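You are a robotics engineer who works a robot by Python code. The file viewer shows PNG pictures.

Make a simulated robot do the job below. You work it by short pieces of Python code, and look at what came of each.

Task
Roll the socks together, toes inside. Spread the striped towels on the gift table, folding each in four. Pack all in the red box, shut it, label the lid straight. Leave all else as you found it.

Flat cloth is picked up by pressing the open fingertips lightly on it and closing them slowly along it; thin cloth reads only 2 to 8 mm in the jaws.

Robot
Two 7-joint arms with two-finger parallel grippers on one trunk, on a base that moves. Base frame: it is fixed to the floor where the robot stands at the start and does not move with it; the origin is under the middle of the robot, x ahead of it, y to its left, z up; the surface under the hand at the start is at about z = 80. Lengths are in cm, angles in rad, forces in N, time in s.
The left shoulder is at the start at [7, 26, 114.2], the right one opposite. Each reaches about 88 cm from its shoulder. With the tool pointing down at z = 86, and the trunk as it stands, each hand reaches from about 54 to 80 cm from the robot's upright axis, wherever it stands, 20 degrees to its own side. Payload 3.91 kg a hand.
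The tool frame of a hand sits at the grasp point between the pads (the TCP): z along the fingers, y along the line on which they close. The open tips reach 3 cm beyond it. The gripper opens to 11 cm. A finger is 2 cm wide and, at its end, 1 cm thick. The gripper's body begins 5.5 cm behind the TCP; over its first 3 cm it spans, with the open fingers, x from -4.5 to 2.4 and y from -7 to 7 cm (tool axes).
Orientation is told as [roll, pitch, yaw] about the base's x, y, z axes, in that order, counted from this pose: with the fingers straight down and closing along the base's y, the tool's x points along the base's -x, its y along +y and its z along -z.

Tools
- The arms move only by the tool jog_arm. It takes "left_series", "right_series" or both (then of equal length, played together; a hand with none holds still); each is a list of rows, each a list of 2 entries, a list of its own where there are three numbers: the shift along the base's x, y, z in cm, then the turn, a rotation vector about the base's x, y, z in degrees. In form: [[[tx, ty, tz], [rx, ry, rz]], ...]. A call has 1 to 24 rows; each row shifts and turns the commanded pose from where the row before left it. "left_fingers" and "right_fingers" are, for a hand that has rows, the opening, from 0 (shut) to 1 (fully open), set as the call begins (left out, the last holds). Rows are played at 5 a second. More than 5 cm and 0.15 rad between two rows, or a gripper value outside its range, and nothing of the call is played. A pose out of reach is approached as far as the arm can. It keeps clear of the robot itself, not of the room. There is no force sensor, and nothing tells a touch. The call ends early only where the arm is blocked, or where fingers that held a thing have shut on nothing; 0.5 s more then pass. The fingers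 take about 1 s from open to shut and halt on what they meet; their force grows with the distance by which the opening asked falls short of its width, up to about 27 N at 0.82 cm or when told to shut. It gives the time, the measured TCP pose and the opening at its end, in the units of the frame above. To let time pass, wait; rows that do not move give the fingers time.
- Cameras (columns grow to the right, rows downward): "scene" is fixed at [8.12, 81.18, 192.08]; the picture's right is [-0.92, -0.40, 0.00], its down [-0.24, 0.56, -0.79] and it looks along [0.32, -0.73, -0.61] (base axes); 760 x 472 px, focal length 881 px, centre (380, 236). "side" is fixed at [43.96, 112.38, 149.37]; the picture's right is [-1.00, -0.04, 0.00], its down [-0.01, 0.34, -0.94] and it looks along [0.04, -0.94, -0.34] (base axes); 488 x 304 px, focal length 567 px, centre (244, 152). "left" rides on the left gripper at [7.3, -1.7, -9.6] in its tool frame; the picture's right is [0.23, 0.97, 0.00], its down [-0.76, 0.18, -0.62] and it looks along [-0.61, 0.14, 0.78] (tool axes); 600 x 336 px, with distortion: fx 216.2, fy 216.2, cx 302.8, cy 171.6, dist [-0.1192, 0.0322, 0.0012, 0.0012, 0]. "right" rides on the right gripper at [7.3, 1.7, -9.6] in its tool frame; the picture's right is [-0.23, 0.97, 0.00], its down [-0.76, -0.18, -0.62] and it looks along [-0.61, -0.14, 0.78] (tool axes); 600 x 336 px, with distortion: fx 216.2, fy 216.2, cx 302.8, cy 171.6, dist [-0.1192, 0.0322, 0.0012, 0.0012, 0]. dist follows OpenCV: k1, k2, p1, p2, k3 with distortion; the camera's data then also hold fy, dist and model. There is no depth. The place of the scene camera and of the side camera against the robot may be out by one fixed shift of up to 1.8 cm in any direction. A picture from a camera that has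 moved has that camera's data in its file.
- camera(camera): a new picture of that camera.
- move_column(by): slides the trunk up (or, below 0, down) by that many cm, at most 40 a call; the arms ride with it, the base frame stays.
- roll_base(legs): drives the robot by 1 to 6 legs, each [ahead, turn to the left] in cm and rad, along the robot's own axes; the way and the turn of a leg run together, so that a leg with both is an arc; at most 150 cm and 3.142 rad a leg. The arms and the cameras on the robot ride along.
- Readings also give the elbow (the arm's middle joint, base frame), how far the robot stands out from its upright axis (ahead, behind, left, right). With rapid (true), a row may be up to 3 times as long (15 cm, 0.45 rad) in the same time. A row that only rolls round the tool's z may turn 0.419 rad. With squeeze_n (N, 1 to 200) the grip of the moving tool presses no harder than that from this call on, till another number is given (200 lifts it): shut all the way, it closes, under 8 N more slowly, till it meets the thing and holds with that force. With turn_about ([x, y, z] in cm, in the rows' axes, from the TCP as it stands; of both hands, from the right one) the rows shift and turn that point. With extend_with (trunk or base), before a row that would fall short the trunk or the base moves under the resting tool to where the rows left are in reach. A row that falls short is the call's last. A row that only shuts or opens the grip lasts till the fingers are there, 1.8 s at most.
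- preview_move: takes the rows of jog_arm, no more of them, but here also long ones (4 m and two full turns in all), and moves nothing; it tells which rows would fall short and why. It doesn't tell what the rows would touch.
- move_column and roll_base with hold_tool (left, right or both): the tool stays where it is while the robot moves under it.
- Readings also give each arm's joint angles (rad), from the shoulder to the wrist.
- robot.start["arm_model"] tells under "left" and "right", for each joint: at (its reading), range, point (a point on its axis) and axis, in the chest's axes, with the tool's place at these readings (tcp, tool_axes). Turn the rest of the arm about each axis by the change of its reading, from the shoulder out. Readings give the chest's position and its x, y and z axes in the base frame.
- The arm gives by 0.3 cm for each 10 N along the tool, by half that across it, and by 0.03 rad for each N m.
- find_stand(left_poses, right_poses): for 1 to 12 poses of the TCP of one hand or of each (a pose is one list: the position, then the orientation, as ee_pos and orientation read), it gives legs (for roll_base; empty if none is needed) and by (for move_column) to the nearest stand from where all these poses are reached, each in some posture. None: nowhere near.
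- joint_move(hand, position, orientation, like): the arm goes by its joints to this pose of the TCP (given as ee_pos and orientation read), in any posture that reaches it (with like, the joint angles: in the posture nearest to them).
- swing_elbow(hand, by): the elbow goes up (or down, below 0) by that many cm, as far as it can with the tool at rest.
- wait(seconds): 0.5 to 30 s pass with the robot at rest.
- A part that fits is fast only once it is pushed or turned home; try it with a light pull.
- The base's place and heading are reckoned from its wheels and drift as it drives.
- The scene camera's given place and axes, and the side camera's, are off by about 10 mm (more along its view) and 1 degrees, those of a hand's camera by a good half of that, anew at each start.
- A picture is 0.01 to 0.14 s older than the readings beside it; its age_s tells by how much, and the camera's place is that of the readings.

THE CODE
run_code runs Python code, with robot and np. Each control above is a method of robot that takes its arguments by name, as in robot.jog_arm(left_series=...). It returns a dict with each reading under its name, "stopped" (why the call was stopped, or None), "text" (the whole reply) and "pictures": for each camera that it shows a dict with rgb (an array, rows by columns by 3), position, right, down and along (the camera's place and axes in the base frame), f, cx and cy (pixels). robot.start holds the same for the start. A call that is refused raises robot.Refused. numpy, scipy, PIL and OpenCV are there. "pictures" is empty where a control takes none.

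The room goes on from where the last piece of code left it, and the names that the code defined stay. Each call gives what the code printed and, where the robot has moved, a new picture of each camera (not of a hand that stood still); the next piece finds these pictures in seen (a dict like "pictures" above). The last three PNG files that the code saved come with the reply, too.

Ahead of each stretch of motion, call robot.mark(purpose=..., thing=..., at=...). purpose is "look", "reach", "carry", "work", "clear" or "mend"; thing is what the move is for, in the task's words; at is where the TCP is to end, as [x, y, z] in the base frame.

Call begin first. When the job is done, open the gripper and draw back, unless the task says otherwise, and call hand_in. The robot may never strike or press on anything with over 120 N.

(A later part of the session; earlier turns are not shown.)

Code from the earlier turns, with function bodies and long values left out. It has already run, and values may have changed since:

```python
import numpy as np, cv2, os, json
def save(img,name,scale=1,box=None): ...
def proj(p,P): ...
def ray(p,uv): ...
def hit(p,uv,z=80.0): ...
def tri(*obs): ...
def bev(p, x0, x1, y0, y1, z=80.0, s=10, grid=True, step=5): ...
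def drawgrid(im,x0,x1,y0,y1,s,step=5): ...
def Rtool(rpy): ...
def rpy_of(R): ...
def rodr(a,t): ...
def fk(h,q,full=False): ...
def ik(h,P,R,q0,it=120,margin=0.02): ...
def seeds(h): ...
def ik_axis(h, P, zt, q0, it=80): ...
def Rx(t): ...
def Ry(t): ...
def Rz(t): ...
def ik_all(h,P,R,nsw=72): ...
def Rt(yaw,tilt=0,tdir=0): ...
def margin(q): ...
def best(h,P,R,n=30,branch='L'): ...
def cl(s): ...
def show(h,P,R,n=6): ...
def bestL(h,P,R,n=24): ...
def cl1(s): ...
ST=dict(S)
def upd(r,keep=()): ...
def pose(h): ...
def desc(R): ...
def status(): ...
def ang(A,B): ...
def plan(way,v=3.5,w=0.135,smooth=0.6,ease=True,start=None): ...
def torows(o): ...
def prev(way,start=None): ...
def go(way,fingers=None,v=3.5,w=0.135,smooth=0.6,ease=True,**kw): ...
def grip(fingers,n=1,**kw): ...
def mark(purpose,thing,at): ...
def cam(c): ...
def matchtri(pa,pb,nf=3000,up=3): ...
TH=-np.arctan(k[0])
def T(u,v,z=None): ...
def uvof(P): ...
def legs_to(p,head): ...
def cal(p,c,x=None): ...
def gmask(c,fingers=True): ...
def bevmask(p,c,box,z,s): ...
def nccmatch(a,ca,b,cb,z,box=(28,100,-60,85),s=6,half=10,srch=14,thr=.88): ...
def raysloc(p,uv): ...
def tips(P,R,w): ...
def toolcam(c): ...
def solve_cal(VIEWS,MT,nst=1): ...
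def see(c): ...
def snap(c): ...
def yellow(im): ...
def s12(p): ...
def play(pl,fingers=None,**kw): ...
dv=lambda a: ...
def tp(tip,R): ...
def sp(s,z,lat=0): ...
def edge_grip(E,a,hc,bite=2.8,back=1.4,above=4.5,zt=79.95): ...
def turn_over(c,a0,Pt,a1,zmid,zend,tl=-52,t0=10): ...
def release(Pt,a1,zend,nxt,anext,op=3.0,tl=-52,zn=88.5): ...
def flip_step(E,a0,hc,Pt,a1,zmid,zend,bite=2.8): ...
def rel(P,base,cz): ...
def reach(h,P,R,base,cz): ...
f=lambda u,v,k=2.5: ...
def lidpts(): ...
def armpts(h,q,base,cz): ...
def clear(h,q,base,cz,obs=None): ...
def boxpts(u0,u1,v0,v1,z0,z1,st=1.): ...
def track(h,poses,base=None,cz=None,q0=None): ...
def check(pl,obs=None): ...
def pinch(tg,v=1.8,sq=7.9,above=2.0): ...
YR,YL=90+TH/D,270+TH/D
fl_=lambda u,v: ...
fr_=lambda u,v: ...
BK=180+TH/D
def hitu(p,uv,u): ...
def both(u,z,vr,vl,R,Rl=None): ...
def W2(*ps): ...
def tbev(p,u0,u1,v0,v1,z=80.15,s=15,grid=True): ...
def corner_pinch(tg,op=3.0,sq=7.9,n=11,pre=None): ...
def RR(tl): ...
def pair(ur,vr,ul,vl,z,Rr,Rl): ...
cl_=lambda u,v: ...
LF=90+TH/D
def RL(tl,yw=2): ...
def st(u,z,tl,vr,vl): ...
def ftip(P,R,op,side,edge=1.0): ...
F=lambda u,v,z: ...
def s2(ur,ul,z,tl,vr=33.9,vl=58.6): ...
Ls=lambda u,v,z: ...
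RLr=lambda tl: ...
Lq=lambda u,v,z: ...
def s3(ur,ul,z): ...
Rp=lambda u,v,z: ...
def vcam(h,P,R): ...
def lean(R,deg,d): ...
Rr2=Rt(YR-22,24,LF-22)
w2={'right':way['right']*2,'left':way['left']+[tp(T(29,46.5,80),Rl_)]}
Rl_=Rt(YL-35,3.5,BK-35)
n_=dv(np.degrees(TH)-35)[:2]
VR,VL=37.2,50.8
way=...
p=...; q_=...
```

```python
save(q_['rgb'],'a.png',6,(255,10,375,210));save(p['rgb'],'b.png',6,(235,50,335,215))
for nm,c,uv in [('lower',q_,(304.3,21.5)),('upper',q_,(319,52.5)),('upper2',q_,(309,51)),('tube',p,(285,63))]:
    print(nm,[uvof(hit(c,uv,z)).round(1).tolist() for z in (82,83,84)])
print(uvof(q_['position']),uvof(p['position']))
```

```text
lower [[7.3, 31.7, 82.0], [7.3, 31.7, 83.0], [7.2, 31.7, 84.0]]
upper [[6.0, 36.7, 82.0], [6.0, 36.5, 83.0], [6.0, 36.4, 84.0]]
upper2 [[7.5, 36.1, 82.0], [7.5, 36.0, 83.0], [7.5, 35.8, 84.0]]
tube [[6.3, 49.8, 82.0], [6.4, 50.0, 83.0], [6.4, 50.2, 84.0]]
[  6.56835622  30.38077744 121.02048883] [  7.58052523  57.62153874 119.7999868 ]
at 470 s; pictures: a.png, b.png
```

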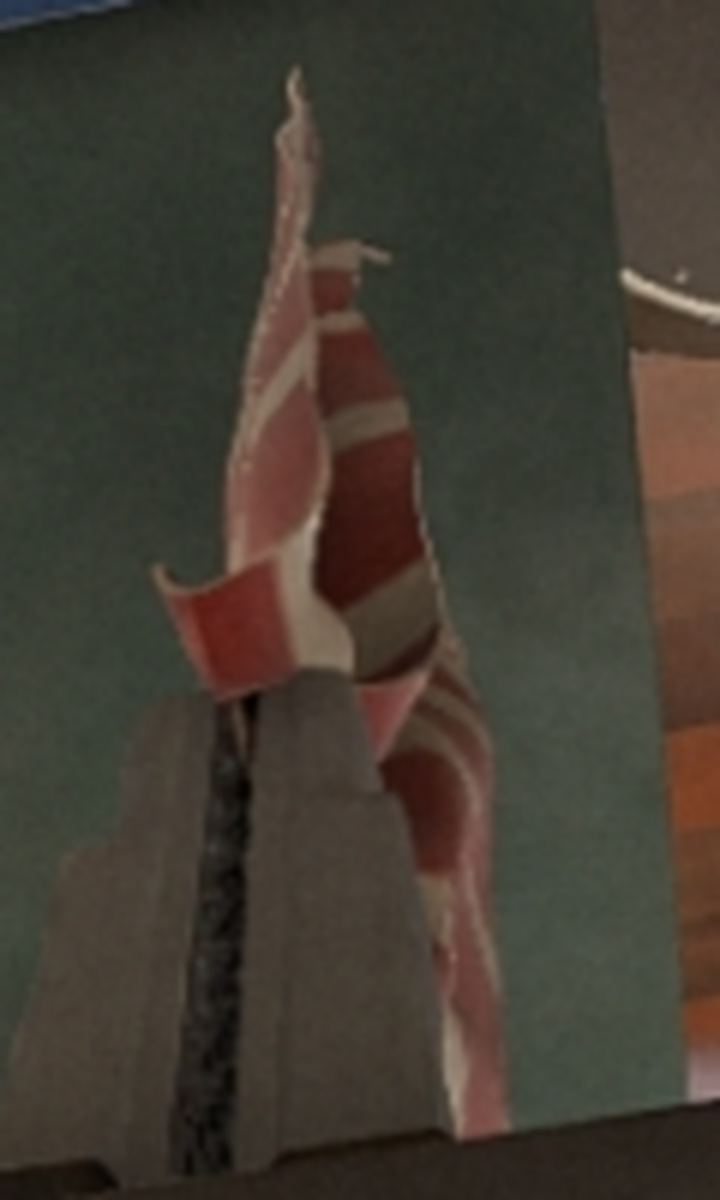

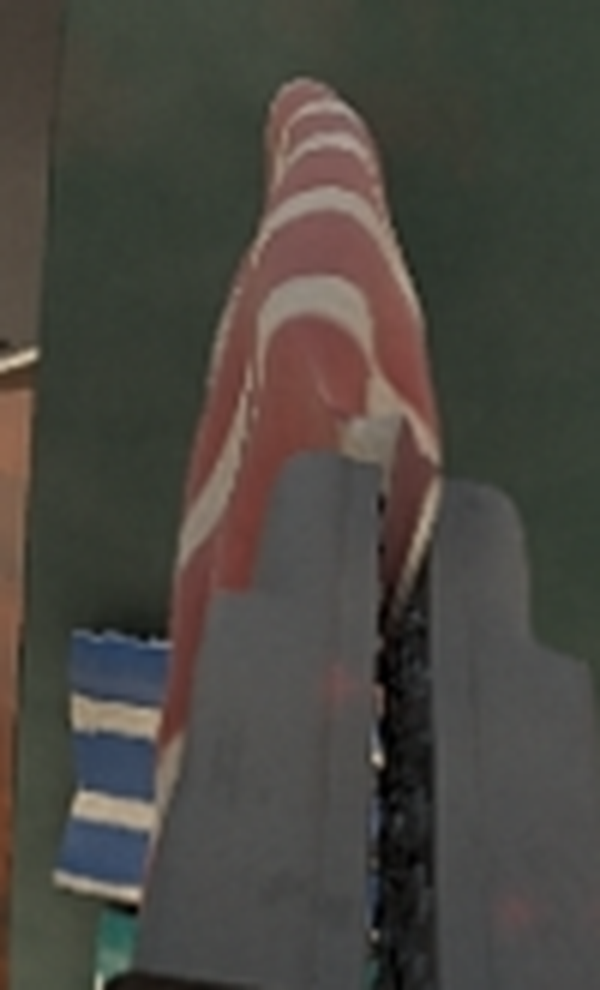

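```python
VR,VL=37.2,51.8
go({'left':[tp(T(9,VL,109),Rt(YL))]},fingers={'left':0},v=1.0)
status()
p=snap('left');q_=snap('right');save(q_['rgb'],'a.png',6,(255,10,375,210));save(p['rgb'],'b.png',6,(235,30,335,215))
```

```text
t 472.4 stopped None base [8.76, 29.92, 0.11] chest [8.69, 30.0, 124.17]
  left [40.6, 52.17, 112.03] yaw/tilt/dir [-84.1, 0.4, -84.0] grip 0.29 q [2.27, 0.52, -1.83, 2.51, -1.12, 0.43, 2.01]
  right [42.15, 38.15, 110.88] yaw/tilt/dir [95.9, 0.3, 69.0] grip 0.29 q [2.12, -0.11, -1.64, 2.02, -1.2, 0.42, 2.2]
at 473 s; pictures: scene, left, side, a.png, b.png
```

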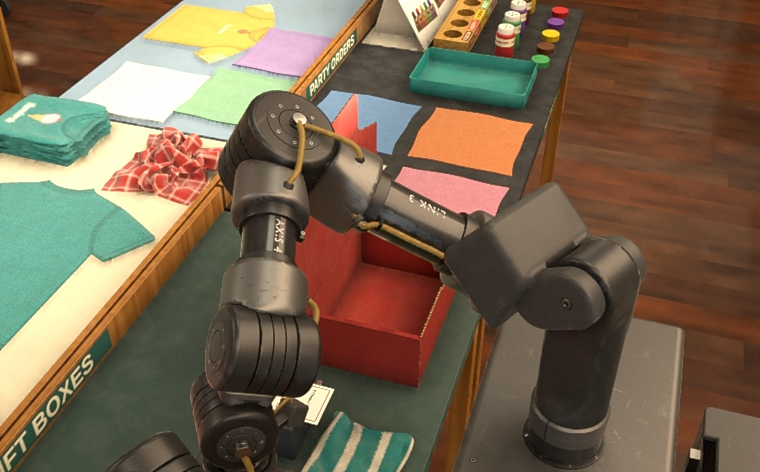

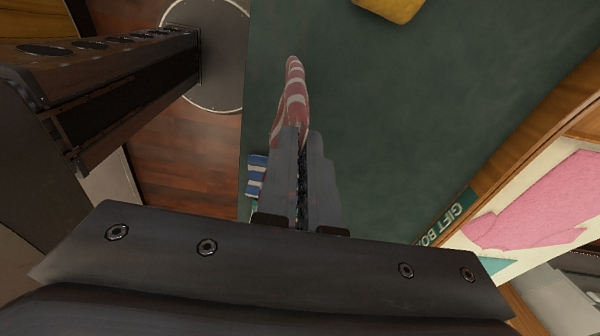

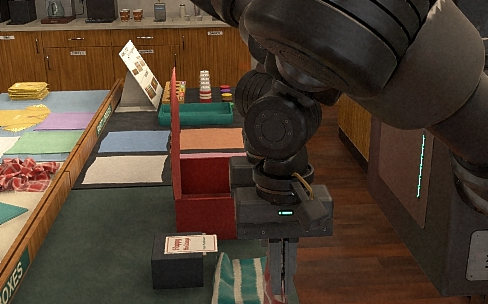

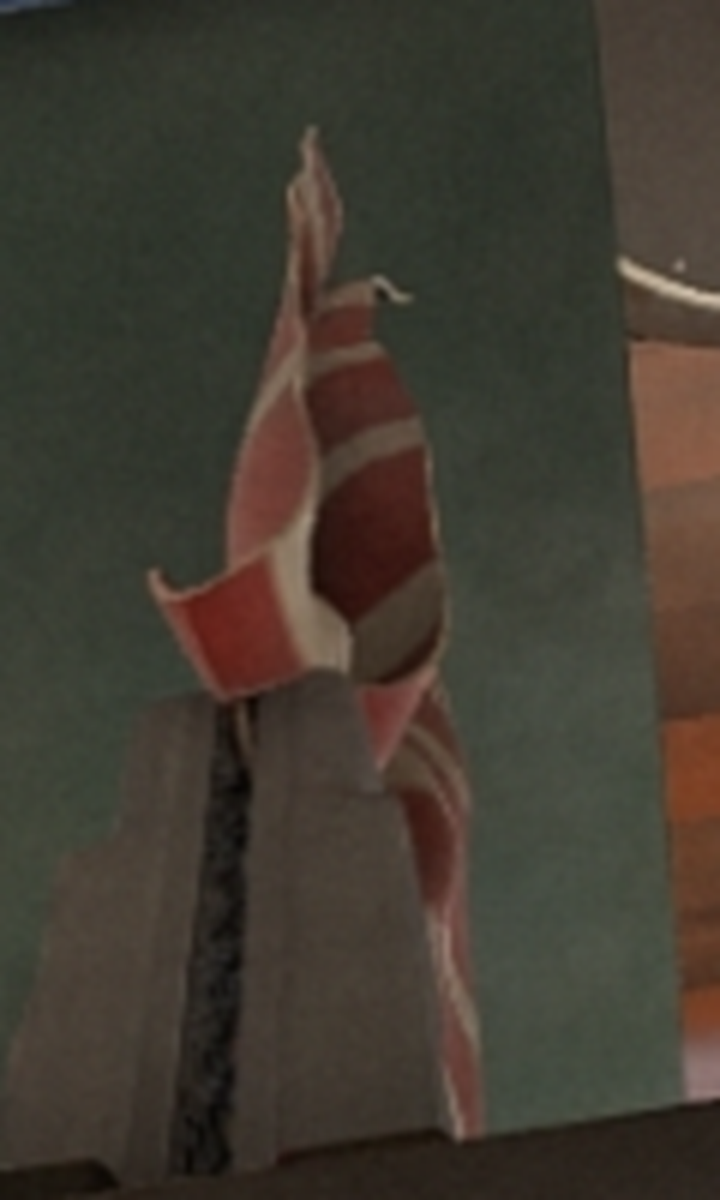

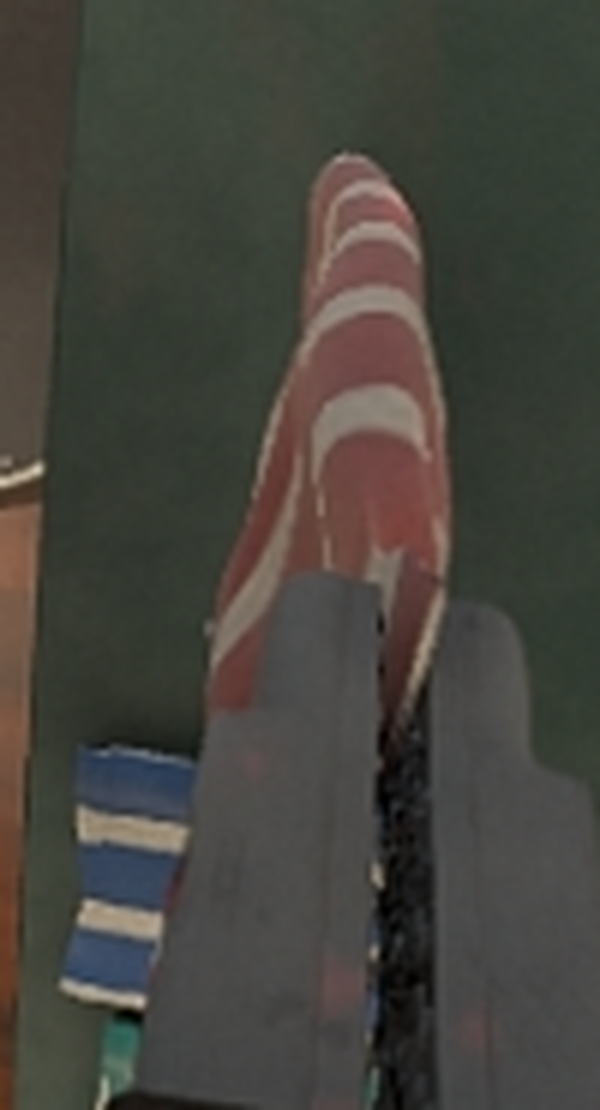

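```python
VR,VL=37.2,51.55
def sq(u,z,tl,dl,du=0):
    "hands holding the red towel; left is ahead by dl in z and du in u (its bite is shallower)"
    a,b=RR(tl);return tp(T(u,VR,z),a),tp(T(u+du,VL,z+dl),b)
K=[sq(13,105.3,0,1.2),sq(22,97,-3,1.0,.5),sq(31,88,-8,.6,1.0),sq(36.5,82.8,-10,.2,1.2)]
way={'right':[k[0] for k in K],'left':[k[1] for k in K]}
if 'every row' in prev(way):
    mark('mend','red striped towel',T(37.7,VL,86))
    go(way,fingers={'right':0,'left':0},v=[2.6,2.8,2.8,2.2],smooth=.8)
    status()
    p=snap('left');q_=snap('right');save(p['rgb'],'a.png',2);save(q_['rgb'],'b.png',2)
    save(np.hstack([tbev(p,0,45,28,63,80.3,16),tbev(q_,0,45,28,63,80.3,16)]),'c.png',1)
```

```text
preview: right hand would fall short: row 4 (row 4: joint 2, 3 at its end (1 is at the shoulder); short by 4.6 cm and 0.017 rad; the last pose is in reach with the trunk moved by -5.0 cm; with extend_with the robot looks for a place from which the rows are in reach)
at 473 s; pictures: scene, side
```

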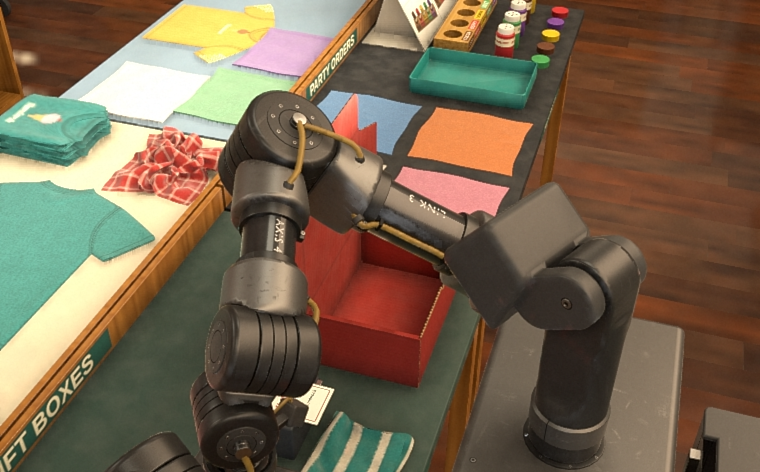

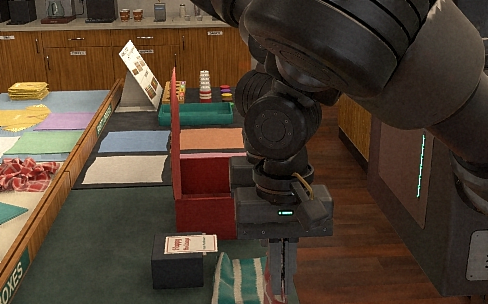

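```python
K=[sq(13,105,0,1.2),sq(21.5,97,0,1.0,.5),sq(30,88.5,0,.6,1.0),sq(35,83.2,0,.2,1.2)]
way={'right':[k[0] for k in K],'left':[k[1] for k in K]}
if 'every row' in prev(way):
    mark('mend','red striped towel',T(36.2,VL,86.4))
    go(way,fingers={'right':0,'left':0},v=[2.6,2.8,2.8,2.2],smooth=.8)
    status()
    p=snap('left');q_=snap('right');save(p['rgb'],'a.png',2);save(q_['rgb'],'b.png',2)
    save(np.hstack([tbev(p,0,45,28,63,80.3,16),tbev(q_,0,45,28,63,80.3,16)]),'c.png',1)
```

```text
preview: every row is in reach
t 476.7 stopped None base [8.76, 29.92, 0.11] chest [8.69, 30.01, 124.17]
  left [67.67, 54.84, 86.44] yaw/tilt/dir [-84.1, 0.3, -111.0] grip 0.29 q [1.63, 0.2, -2.22, 1.21, -0.98, 0.27, 1.06]
  right [68.01, 40.81, 86.23] yaw/tilt/dir [96.0, 0.1, 6.0] grip 0.29 q [1.52, -0.39, -2.31, 0.64, -1.05, 0.52, 1.19]
at 477 s; pictures: scene, right, left, side, a.png, b.png, c.png
```

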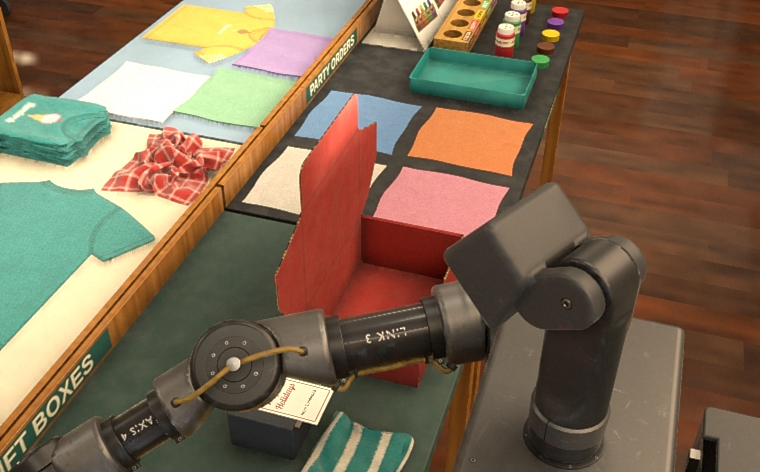

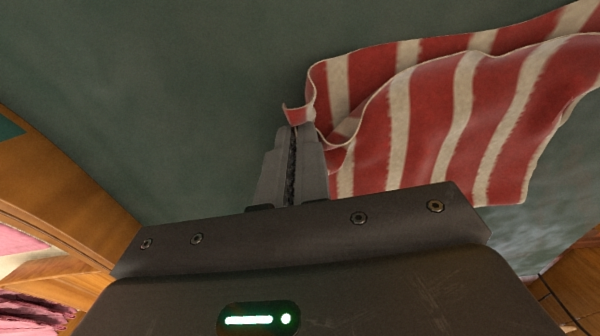

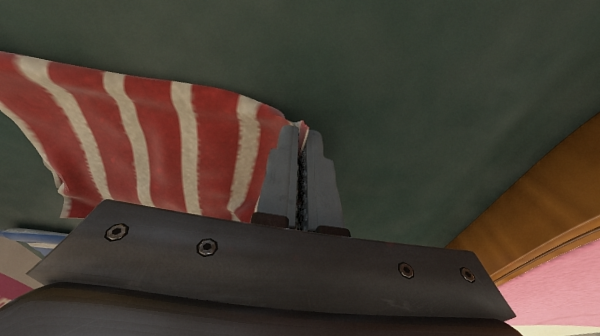

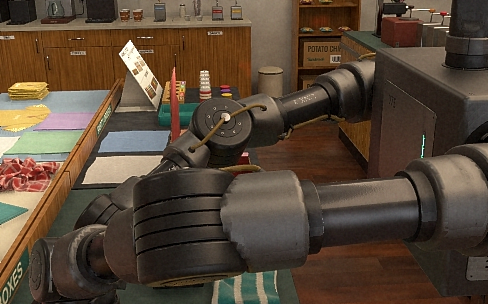

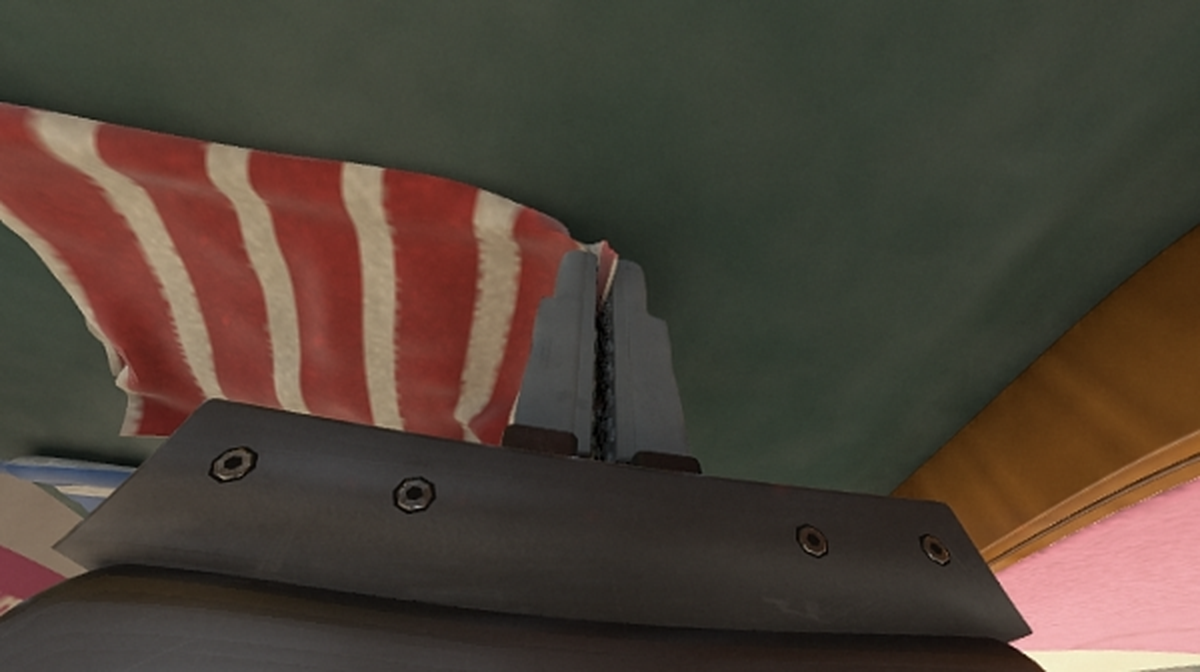

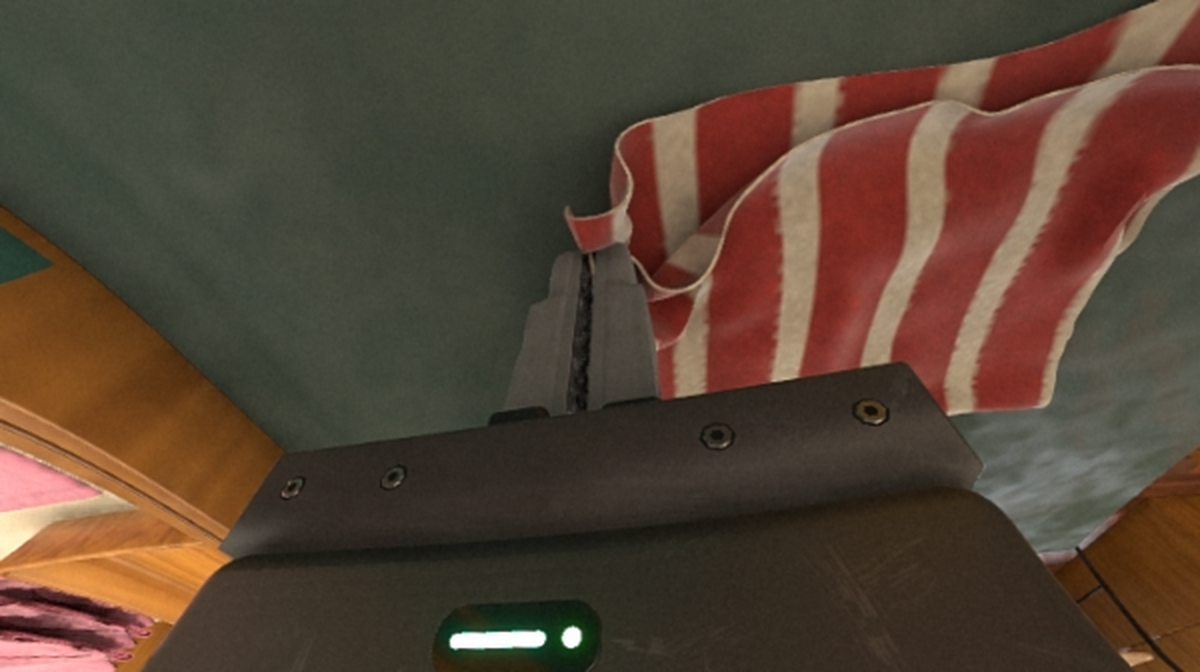

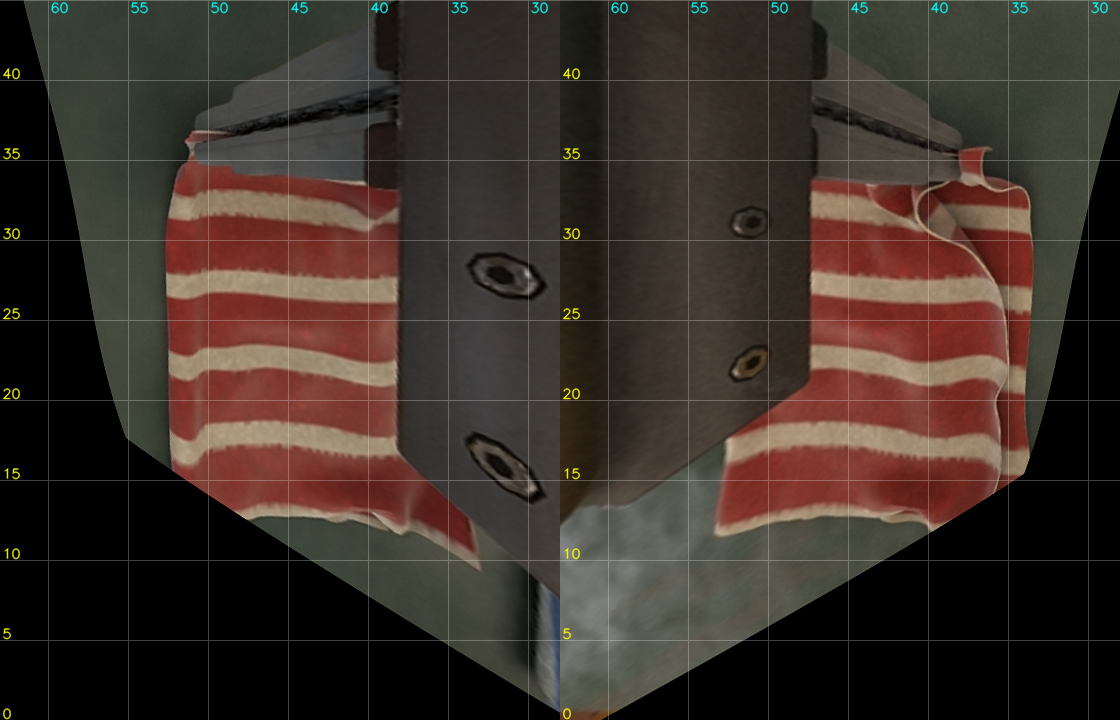

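```python
save(p['rgb'],'a.png',10,(20,140,110,230));save(q_['rgb'],'b.png',6,(480,0,600,150))
```

```text
at 477 s; pictures: a.png, b.png
```

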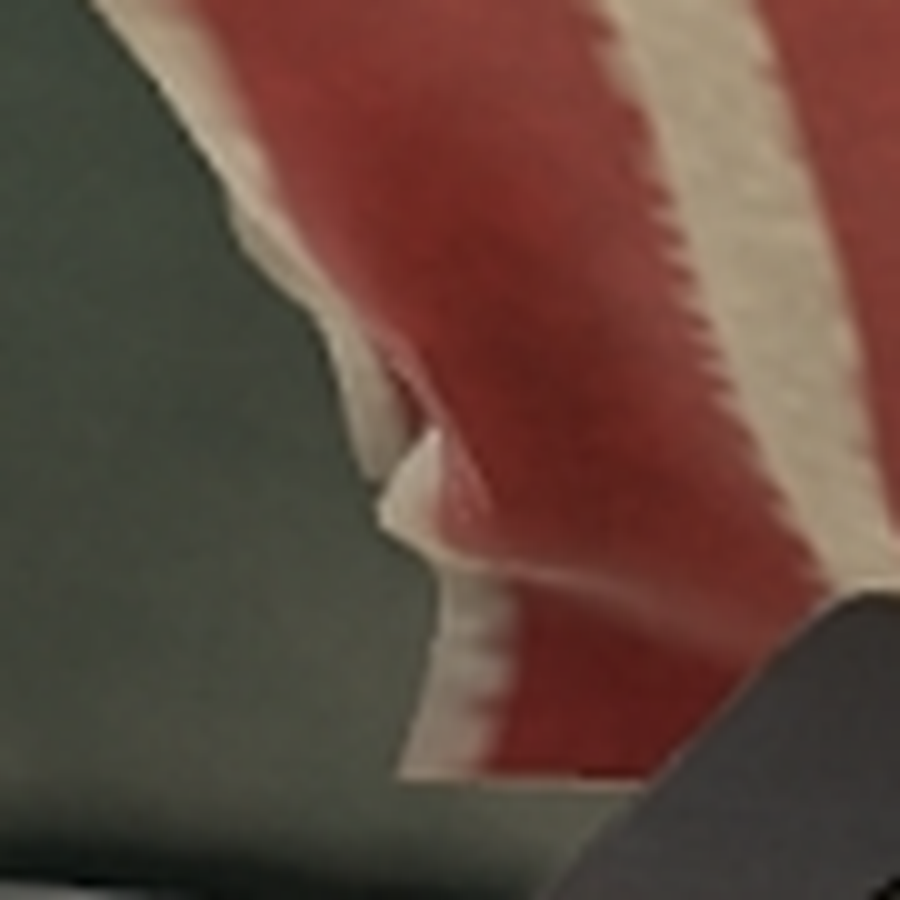

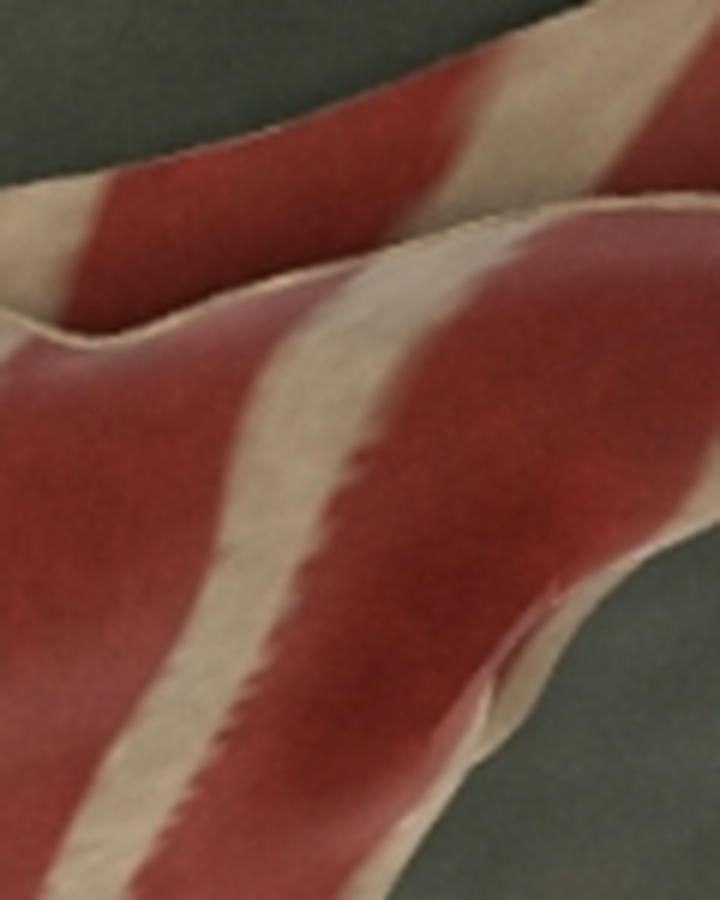

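```python
VR,VL=37.0,51.3
K=[sq(32,87,2,.8,.8),sq(26,88.8,8,1.1,0),sq(19.5,86,15,.7,-.8)]
K2=[sq(16,82.6,20,.1,-1.1),sq(15.8,81.6,20,0,-1.1),sq(11,81,20,0,0),sq(9.5,84,12,0,0)]
way={'right':[k[0] for k in K],'left':[k[1] for k in K]}
w2={'right':[k[0] for k in K+K2],'left':[k[1] for k in K+K2]}
if 'every row' in prev(w2):
    mark('work','red striped towel',T(14.7,VL,84.5))
    go(way,fingers={'right':0,'left':0},v=[2.2,2.2,2.0],smooth=.9)
    status()
    p=snap('left');q_=snap('right');save(p['rgb'],'a.png',2);save(q_['rgb'],'b.png',2)
    save(np.hstack([tbev(p,0,35,28,63,80.3,20),tbev(q_,0,35,28,63,80.3,20)]),'c.png',1)
```

```text
preview: left hand would fall short: row 6 (row 6: the arm would meet the other arm; short by 3.0 cm and 0.0 rad; another posture of the arm reaches the last pose; with extend_with the robot looks for a place from which the rows are in reach)
at 477 s; pictures: scene, side
```

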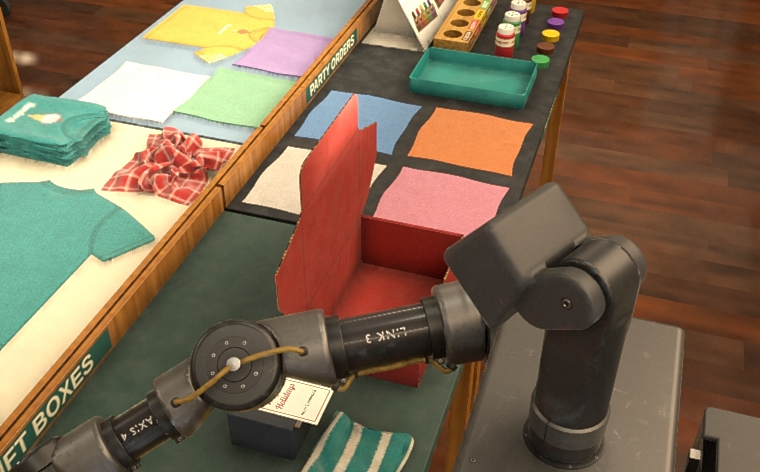

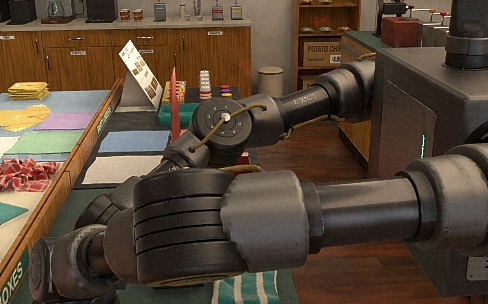

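```python
K=[sq(32,87,2,.8,.8),sq(26,88.8,8,1.1,0),sq(19.5,86,14,.7,-.8)]
for t1,t2 in [(18,12),(16,10),(14,8),(12,5)]:
    K2=[sq(16,82.6,t1,.1,-1.1),sq(15.8,81.6,t1,0,-1.1),sq(11,81,t2,0,-.5),sq(9.5,84,t2-5,0,0)]
    w2={'right':[k[0] for k in K+K2],'left':[k[1] for k in K+K2]}
    print(t1,t2,end=' ')
    if 'every row' in prev(w2): break
else: raise SystemExit
way={'right':[k[0] for k in K],'left':[k[1] for k in K]}
mark('work','red striped towel',T(14.7,VL,84.5))
go(way,fingers={'right':0,'left':0},v=[2.2,2.2,2.0],smooth=.9)
status()
p=snap('left');q_=snap('right');save(p['rgb'],'a.png',2);save(q_['rgb'],'b.png',2)
save(np.hstack([tbev(p,0,35,28,63,80.3,20),tbev(q_,0,35,28,63,80.3,20)]),'c.png',1)
```

```text
18 12 preview: every row is in reach
t 479.6 stopped None base [8.76, 29.92, 0.11] chest [8.71, 30.02, 123.73]
  left [49.69, 52.71, 89.64] yaw/tilt/dir [-84.2, 13.9, 5.0] grip 0.29 q [1.71, 0.39, -2.14, 2.23, -1.12, -0.44, 1.76]
  right [51.86, 38.84, 88.9] yaw/tilt/dir [95.8, 14.1, 6.0] grip 0.29 q [1.65, -0.2, -2.0, 1.75, -1.2, -0.24, 1.95]
at 480 s; pictures: scene, right, left, side, a.png, b.png, c.png
```

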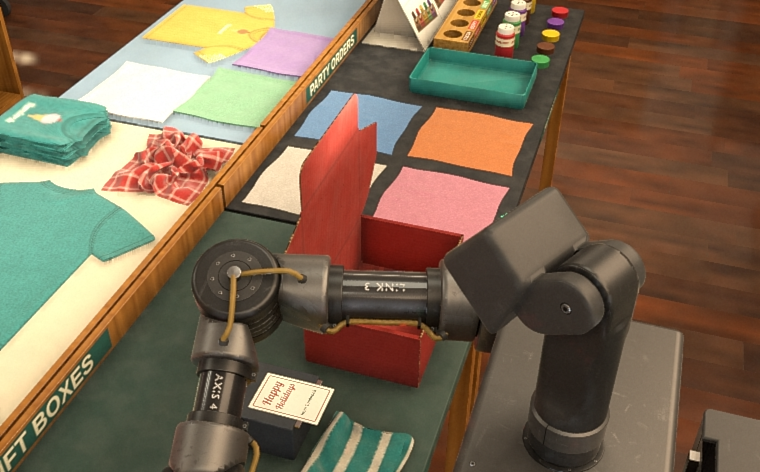

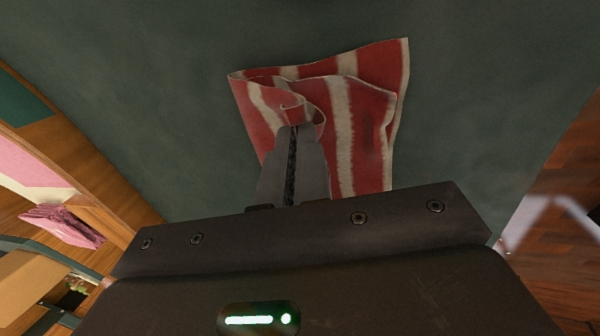

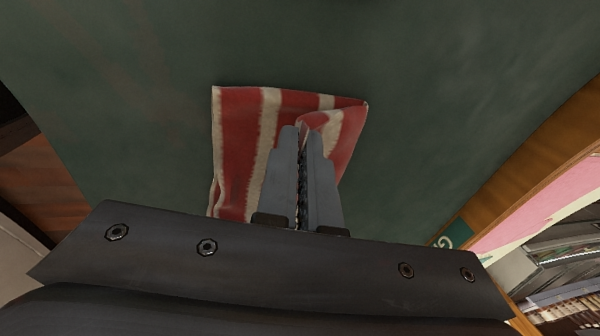

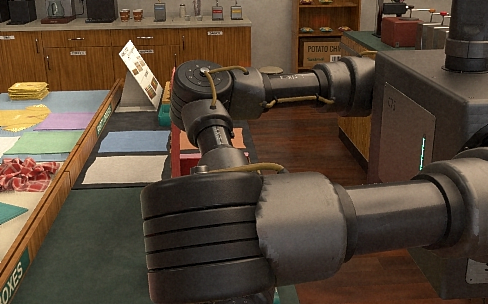

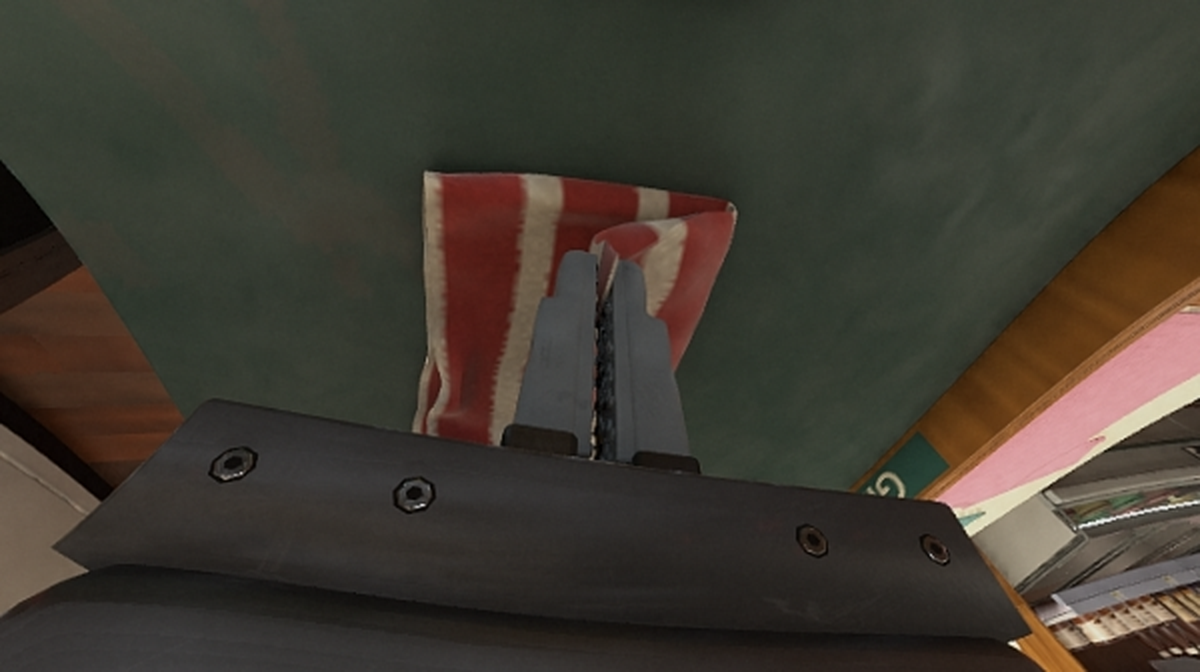

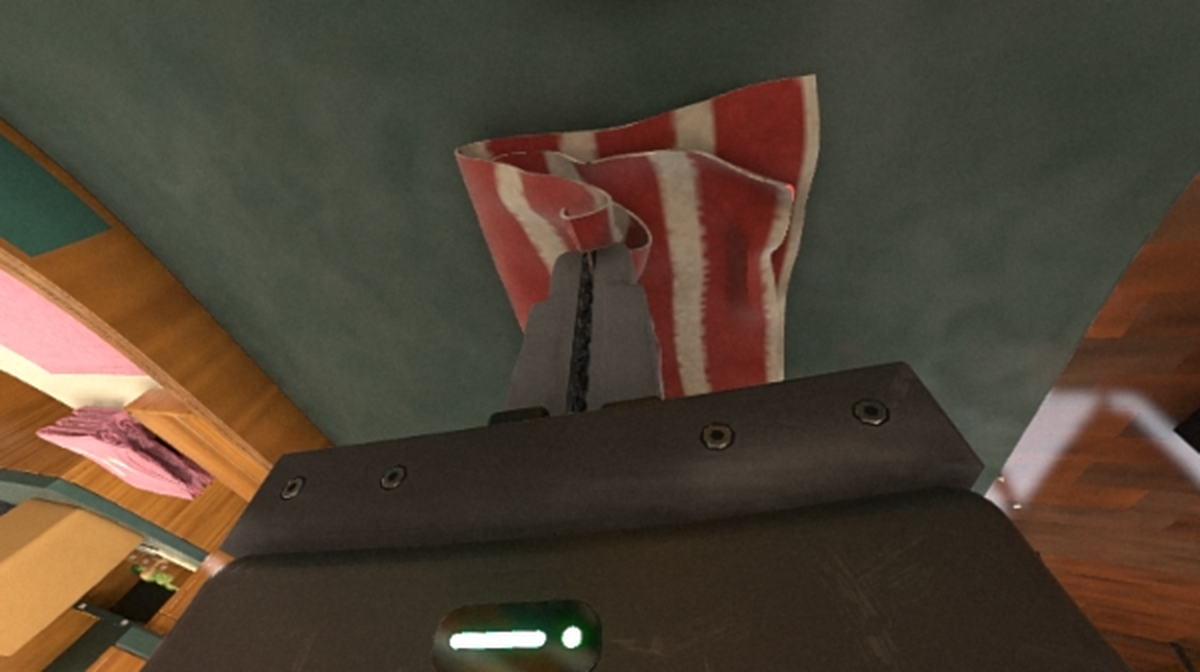

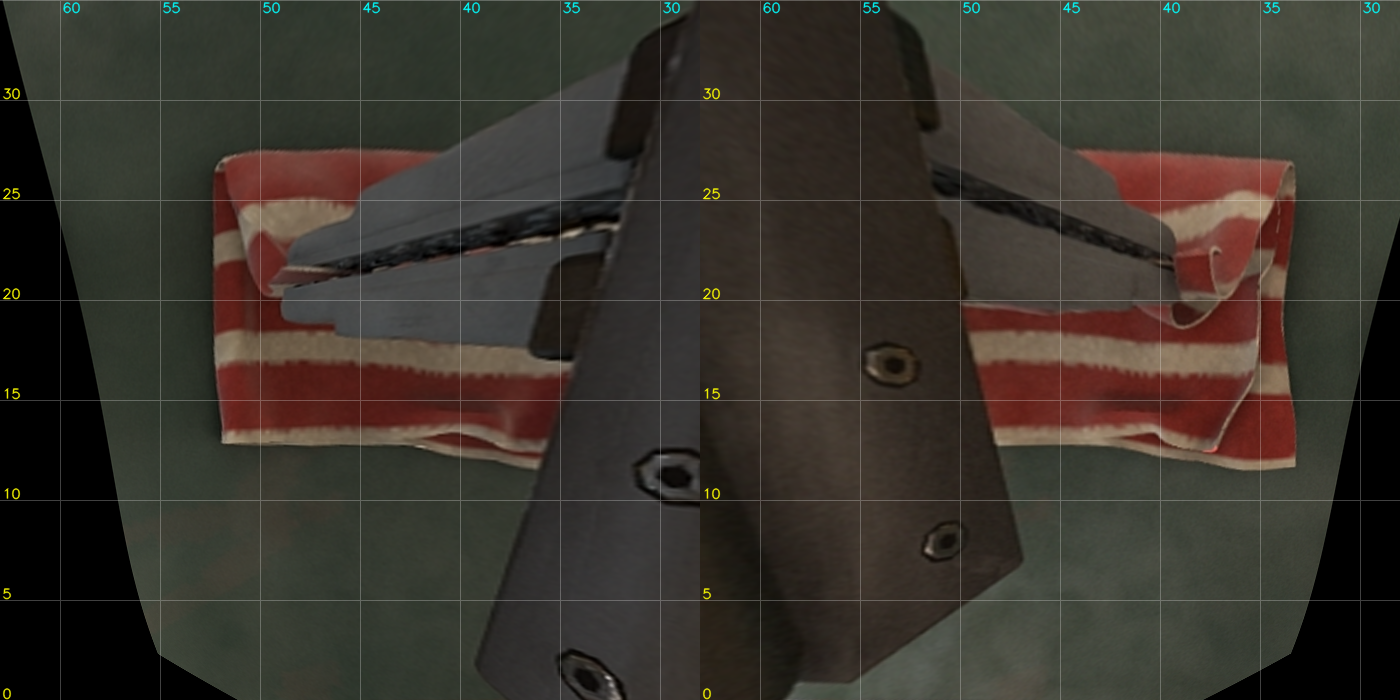

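```python
save(q_['rgb'],'a.png',9,(320,25,430,150));save(p['rgb'],'b.png',10,(190,150,260,225))
```

```text
at 480 s; pictures: a.png, b.png
```

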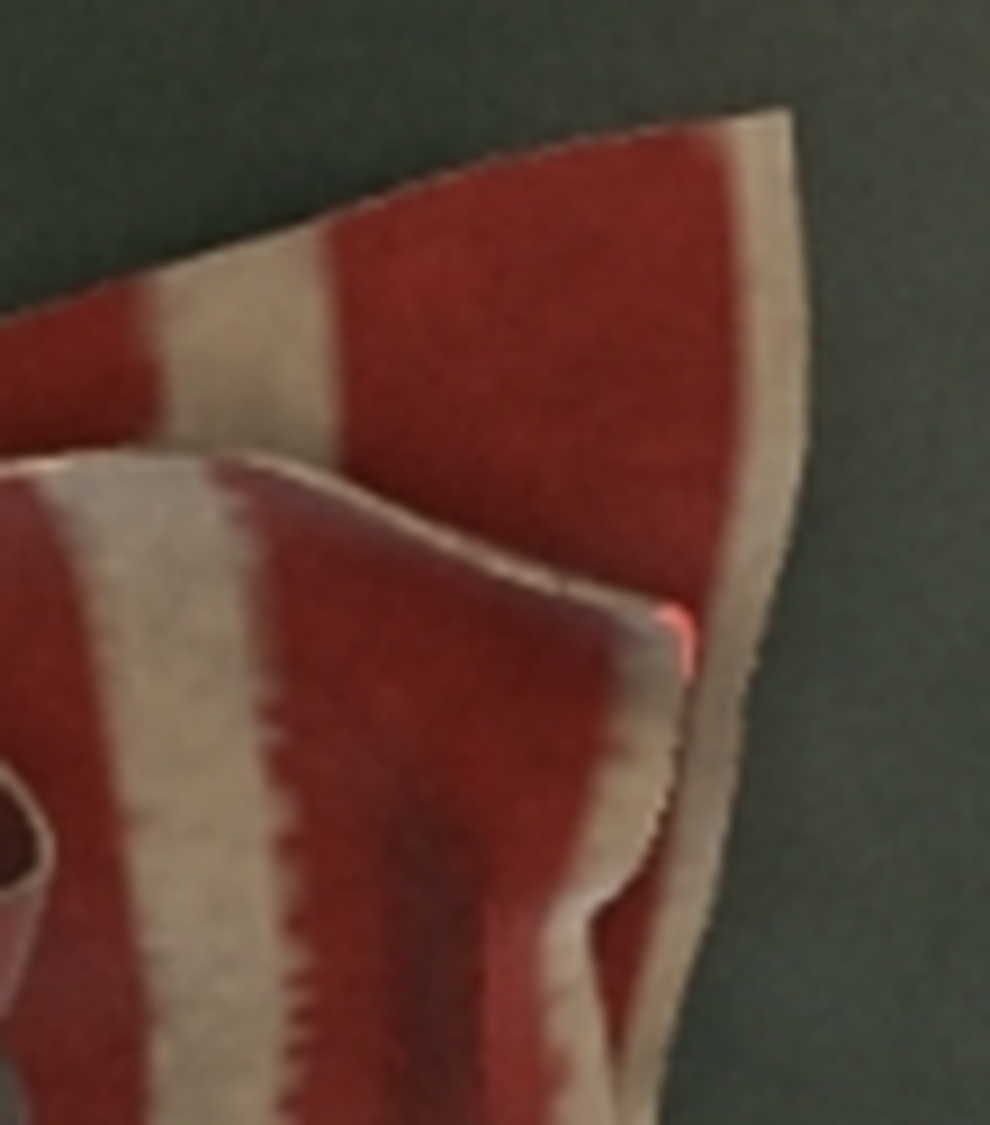

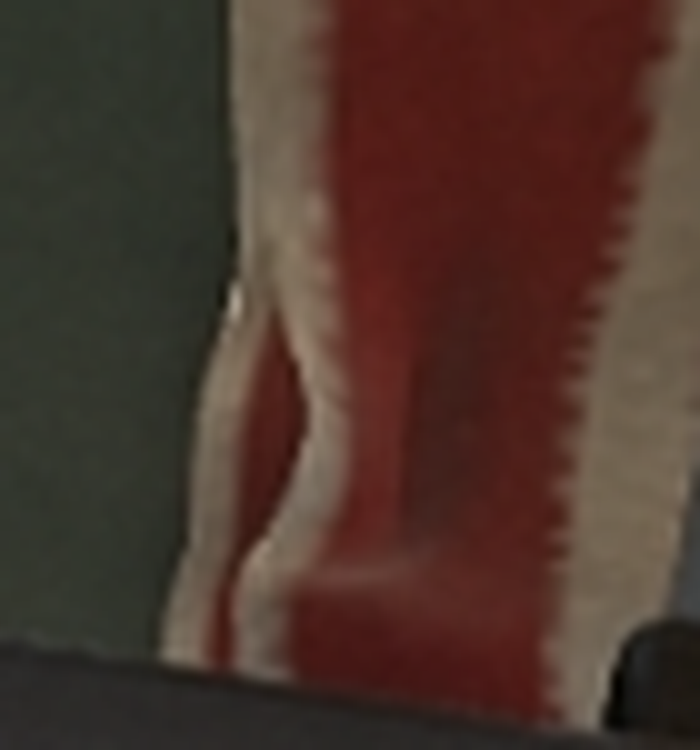

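```python
K=[sq(16.2,83.2,17,.2,-.3),sq(15.3,81.6,18,0,0)]
K2=[sq(13,81.3,15,0,0),sq(10.3,81.0,10,0,0),sq(9.5,84,4,0,0)]
w1={'right':[k[0] for k in K],'left':[k[1] for k in K]}
w2={'right':[k[0] for k in K2]+[tp(T(13,34.5,90),Rt(YR+15))],'left':[k[1] for k in K2]+[tp(T(13,55,91),Rt(YL-15))]}
if 'every row' in prev({h:w1[h]+w2[h] for h in w1}):
    go(w1,fingers={'right':0,'left':0},v=[1.8,1.2],smooth=.6)
    mark('clear','red striped towel',T(13,34.5,93))
    grip({'right':2.2,'left':2.2},n=2)
    go(w2,v=[1.2,1.4,2.2,3.2],smooth=.5)
    status()
    p=snap('left');q_=snap('right');save(p['rgb'],'a.png',2);save(q_['rgb'],'b.png',2)
    save(np.hstack([tbev(p,0,35,28,63,80.5,20),tbev(q_,0,35,28,63,80.5,20)]),'c.png',1)
```

```text
preview: every row is in reach
t 484.5 stopped None base [8.76, 29.92, 0.11] chest [8.75, 29.98, 123.82]
  left [44.24, 55.91, 94.02] yaw/tilt/dir [-99.0, 0.2, 126.0] grip 2.2 q [1.82, 0.53, -2.09, 2.34, -1.14, -0.11, 1.47]
  right [46.47, 35.68, 93.02] yaw/tilt/dir [111.0, 0.0, 0.0] grip 2.2 q [1.7, -0.09, -1.88, 1.93, -1.22, 0.01, 1.74]
at 485 s; pictures: scene, right, left, side, a.png, b.png, c.png
```

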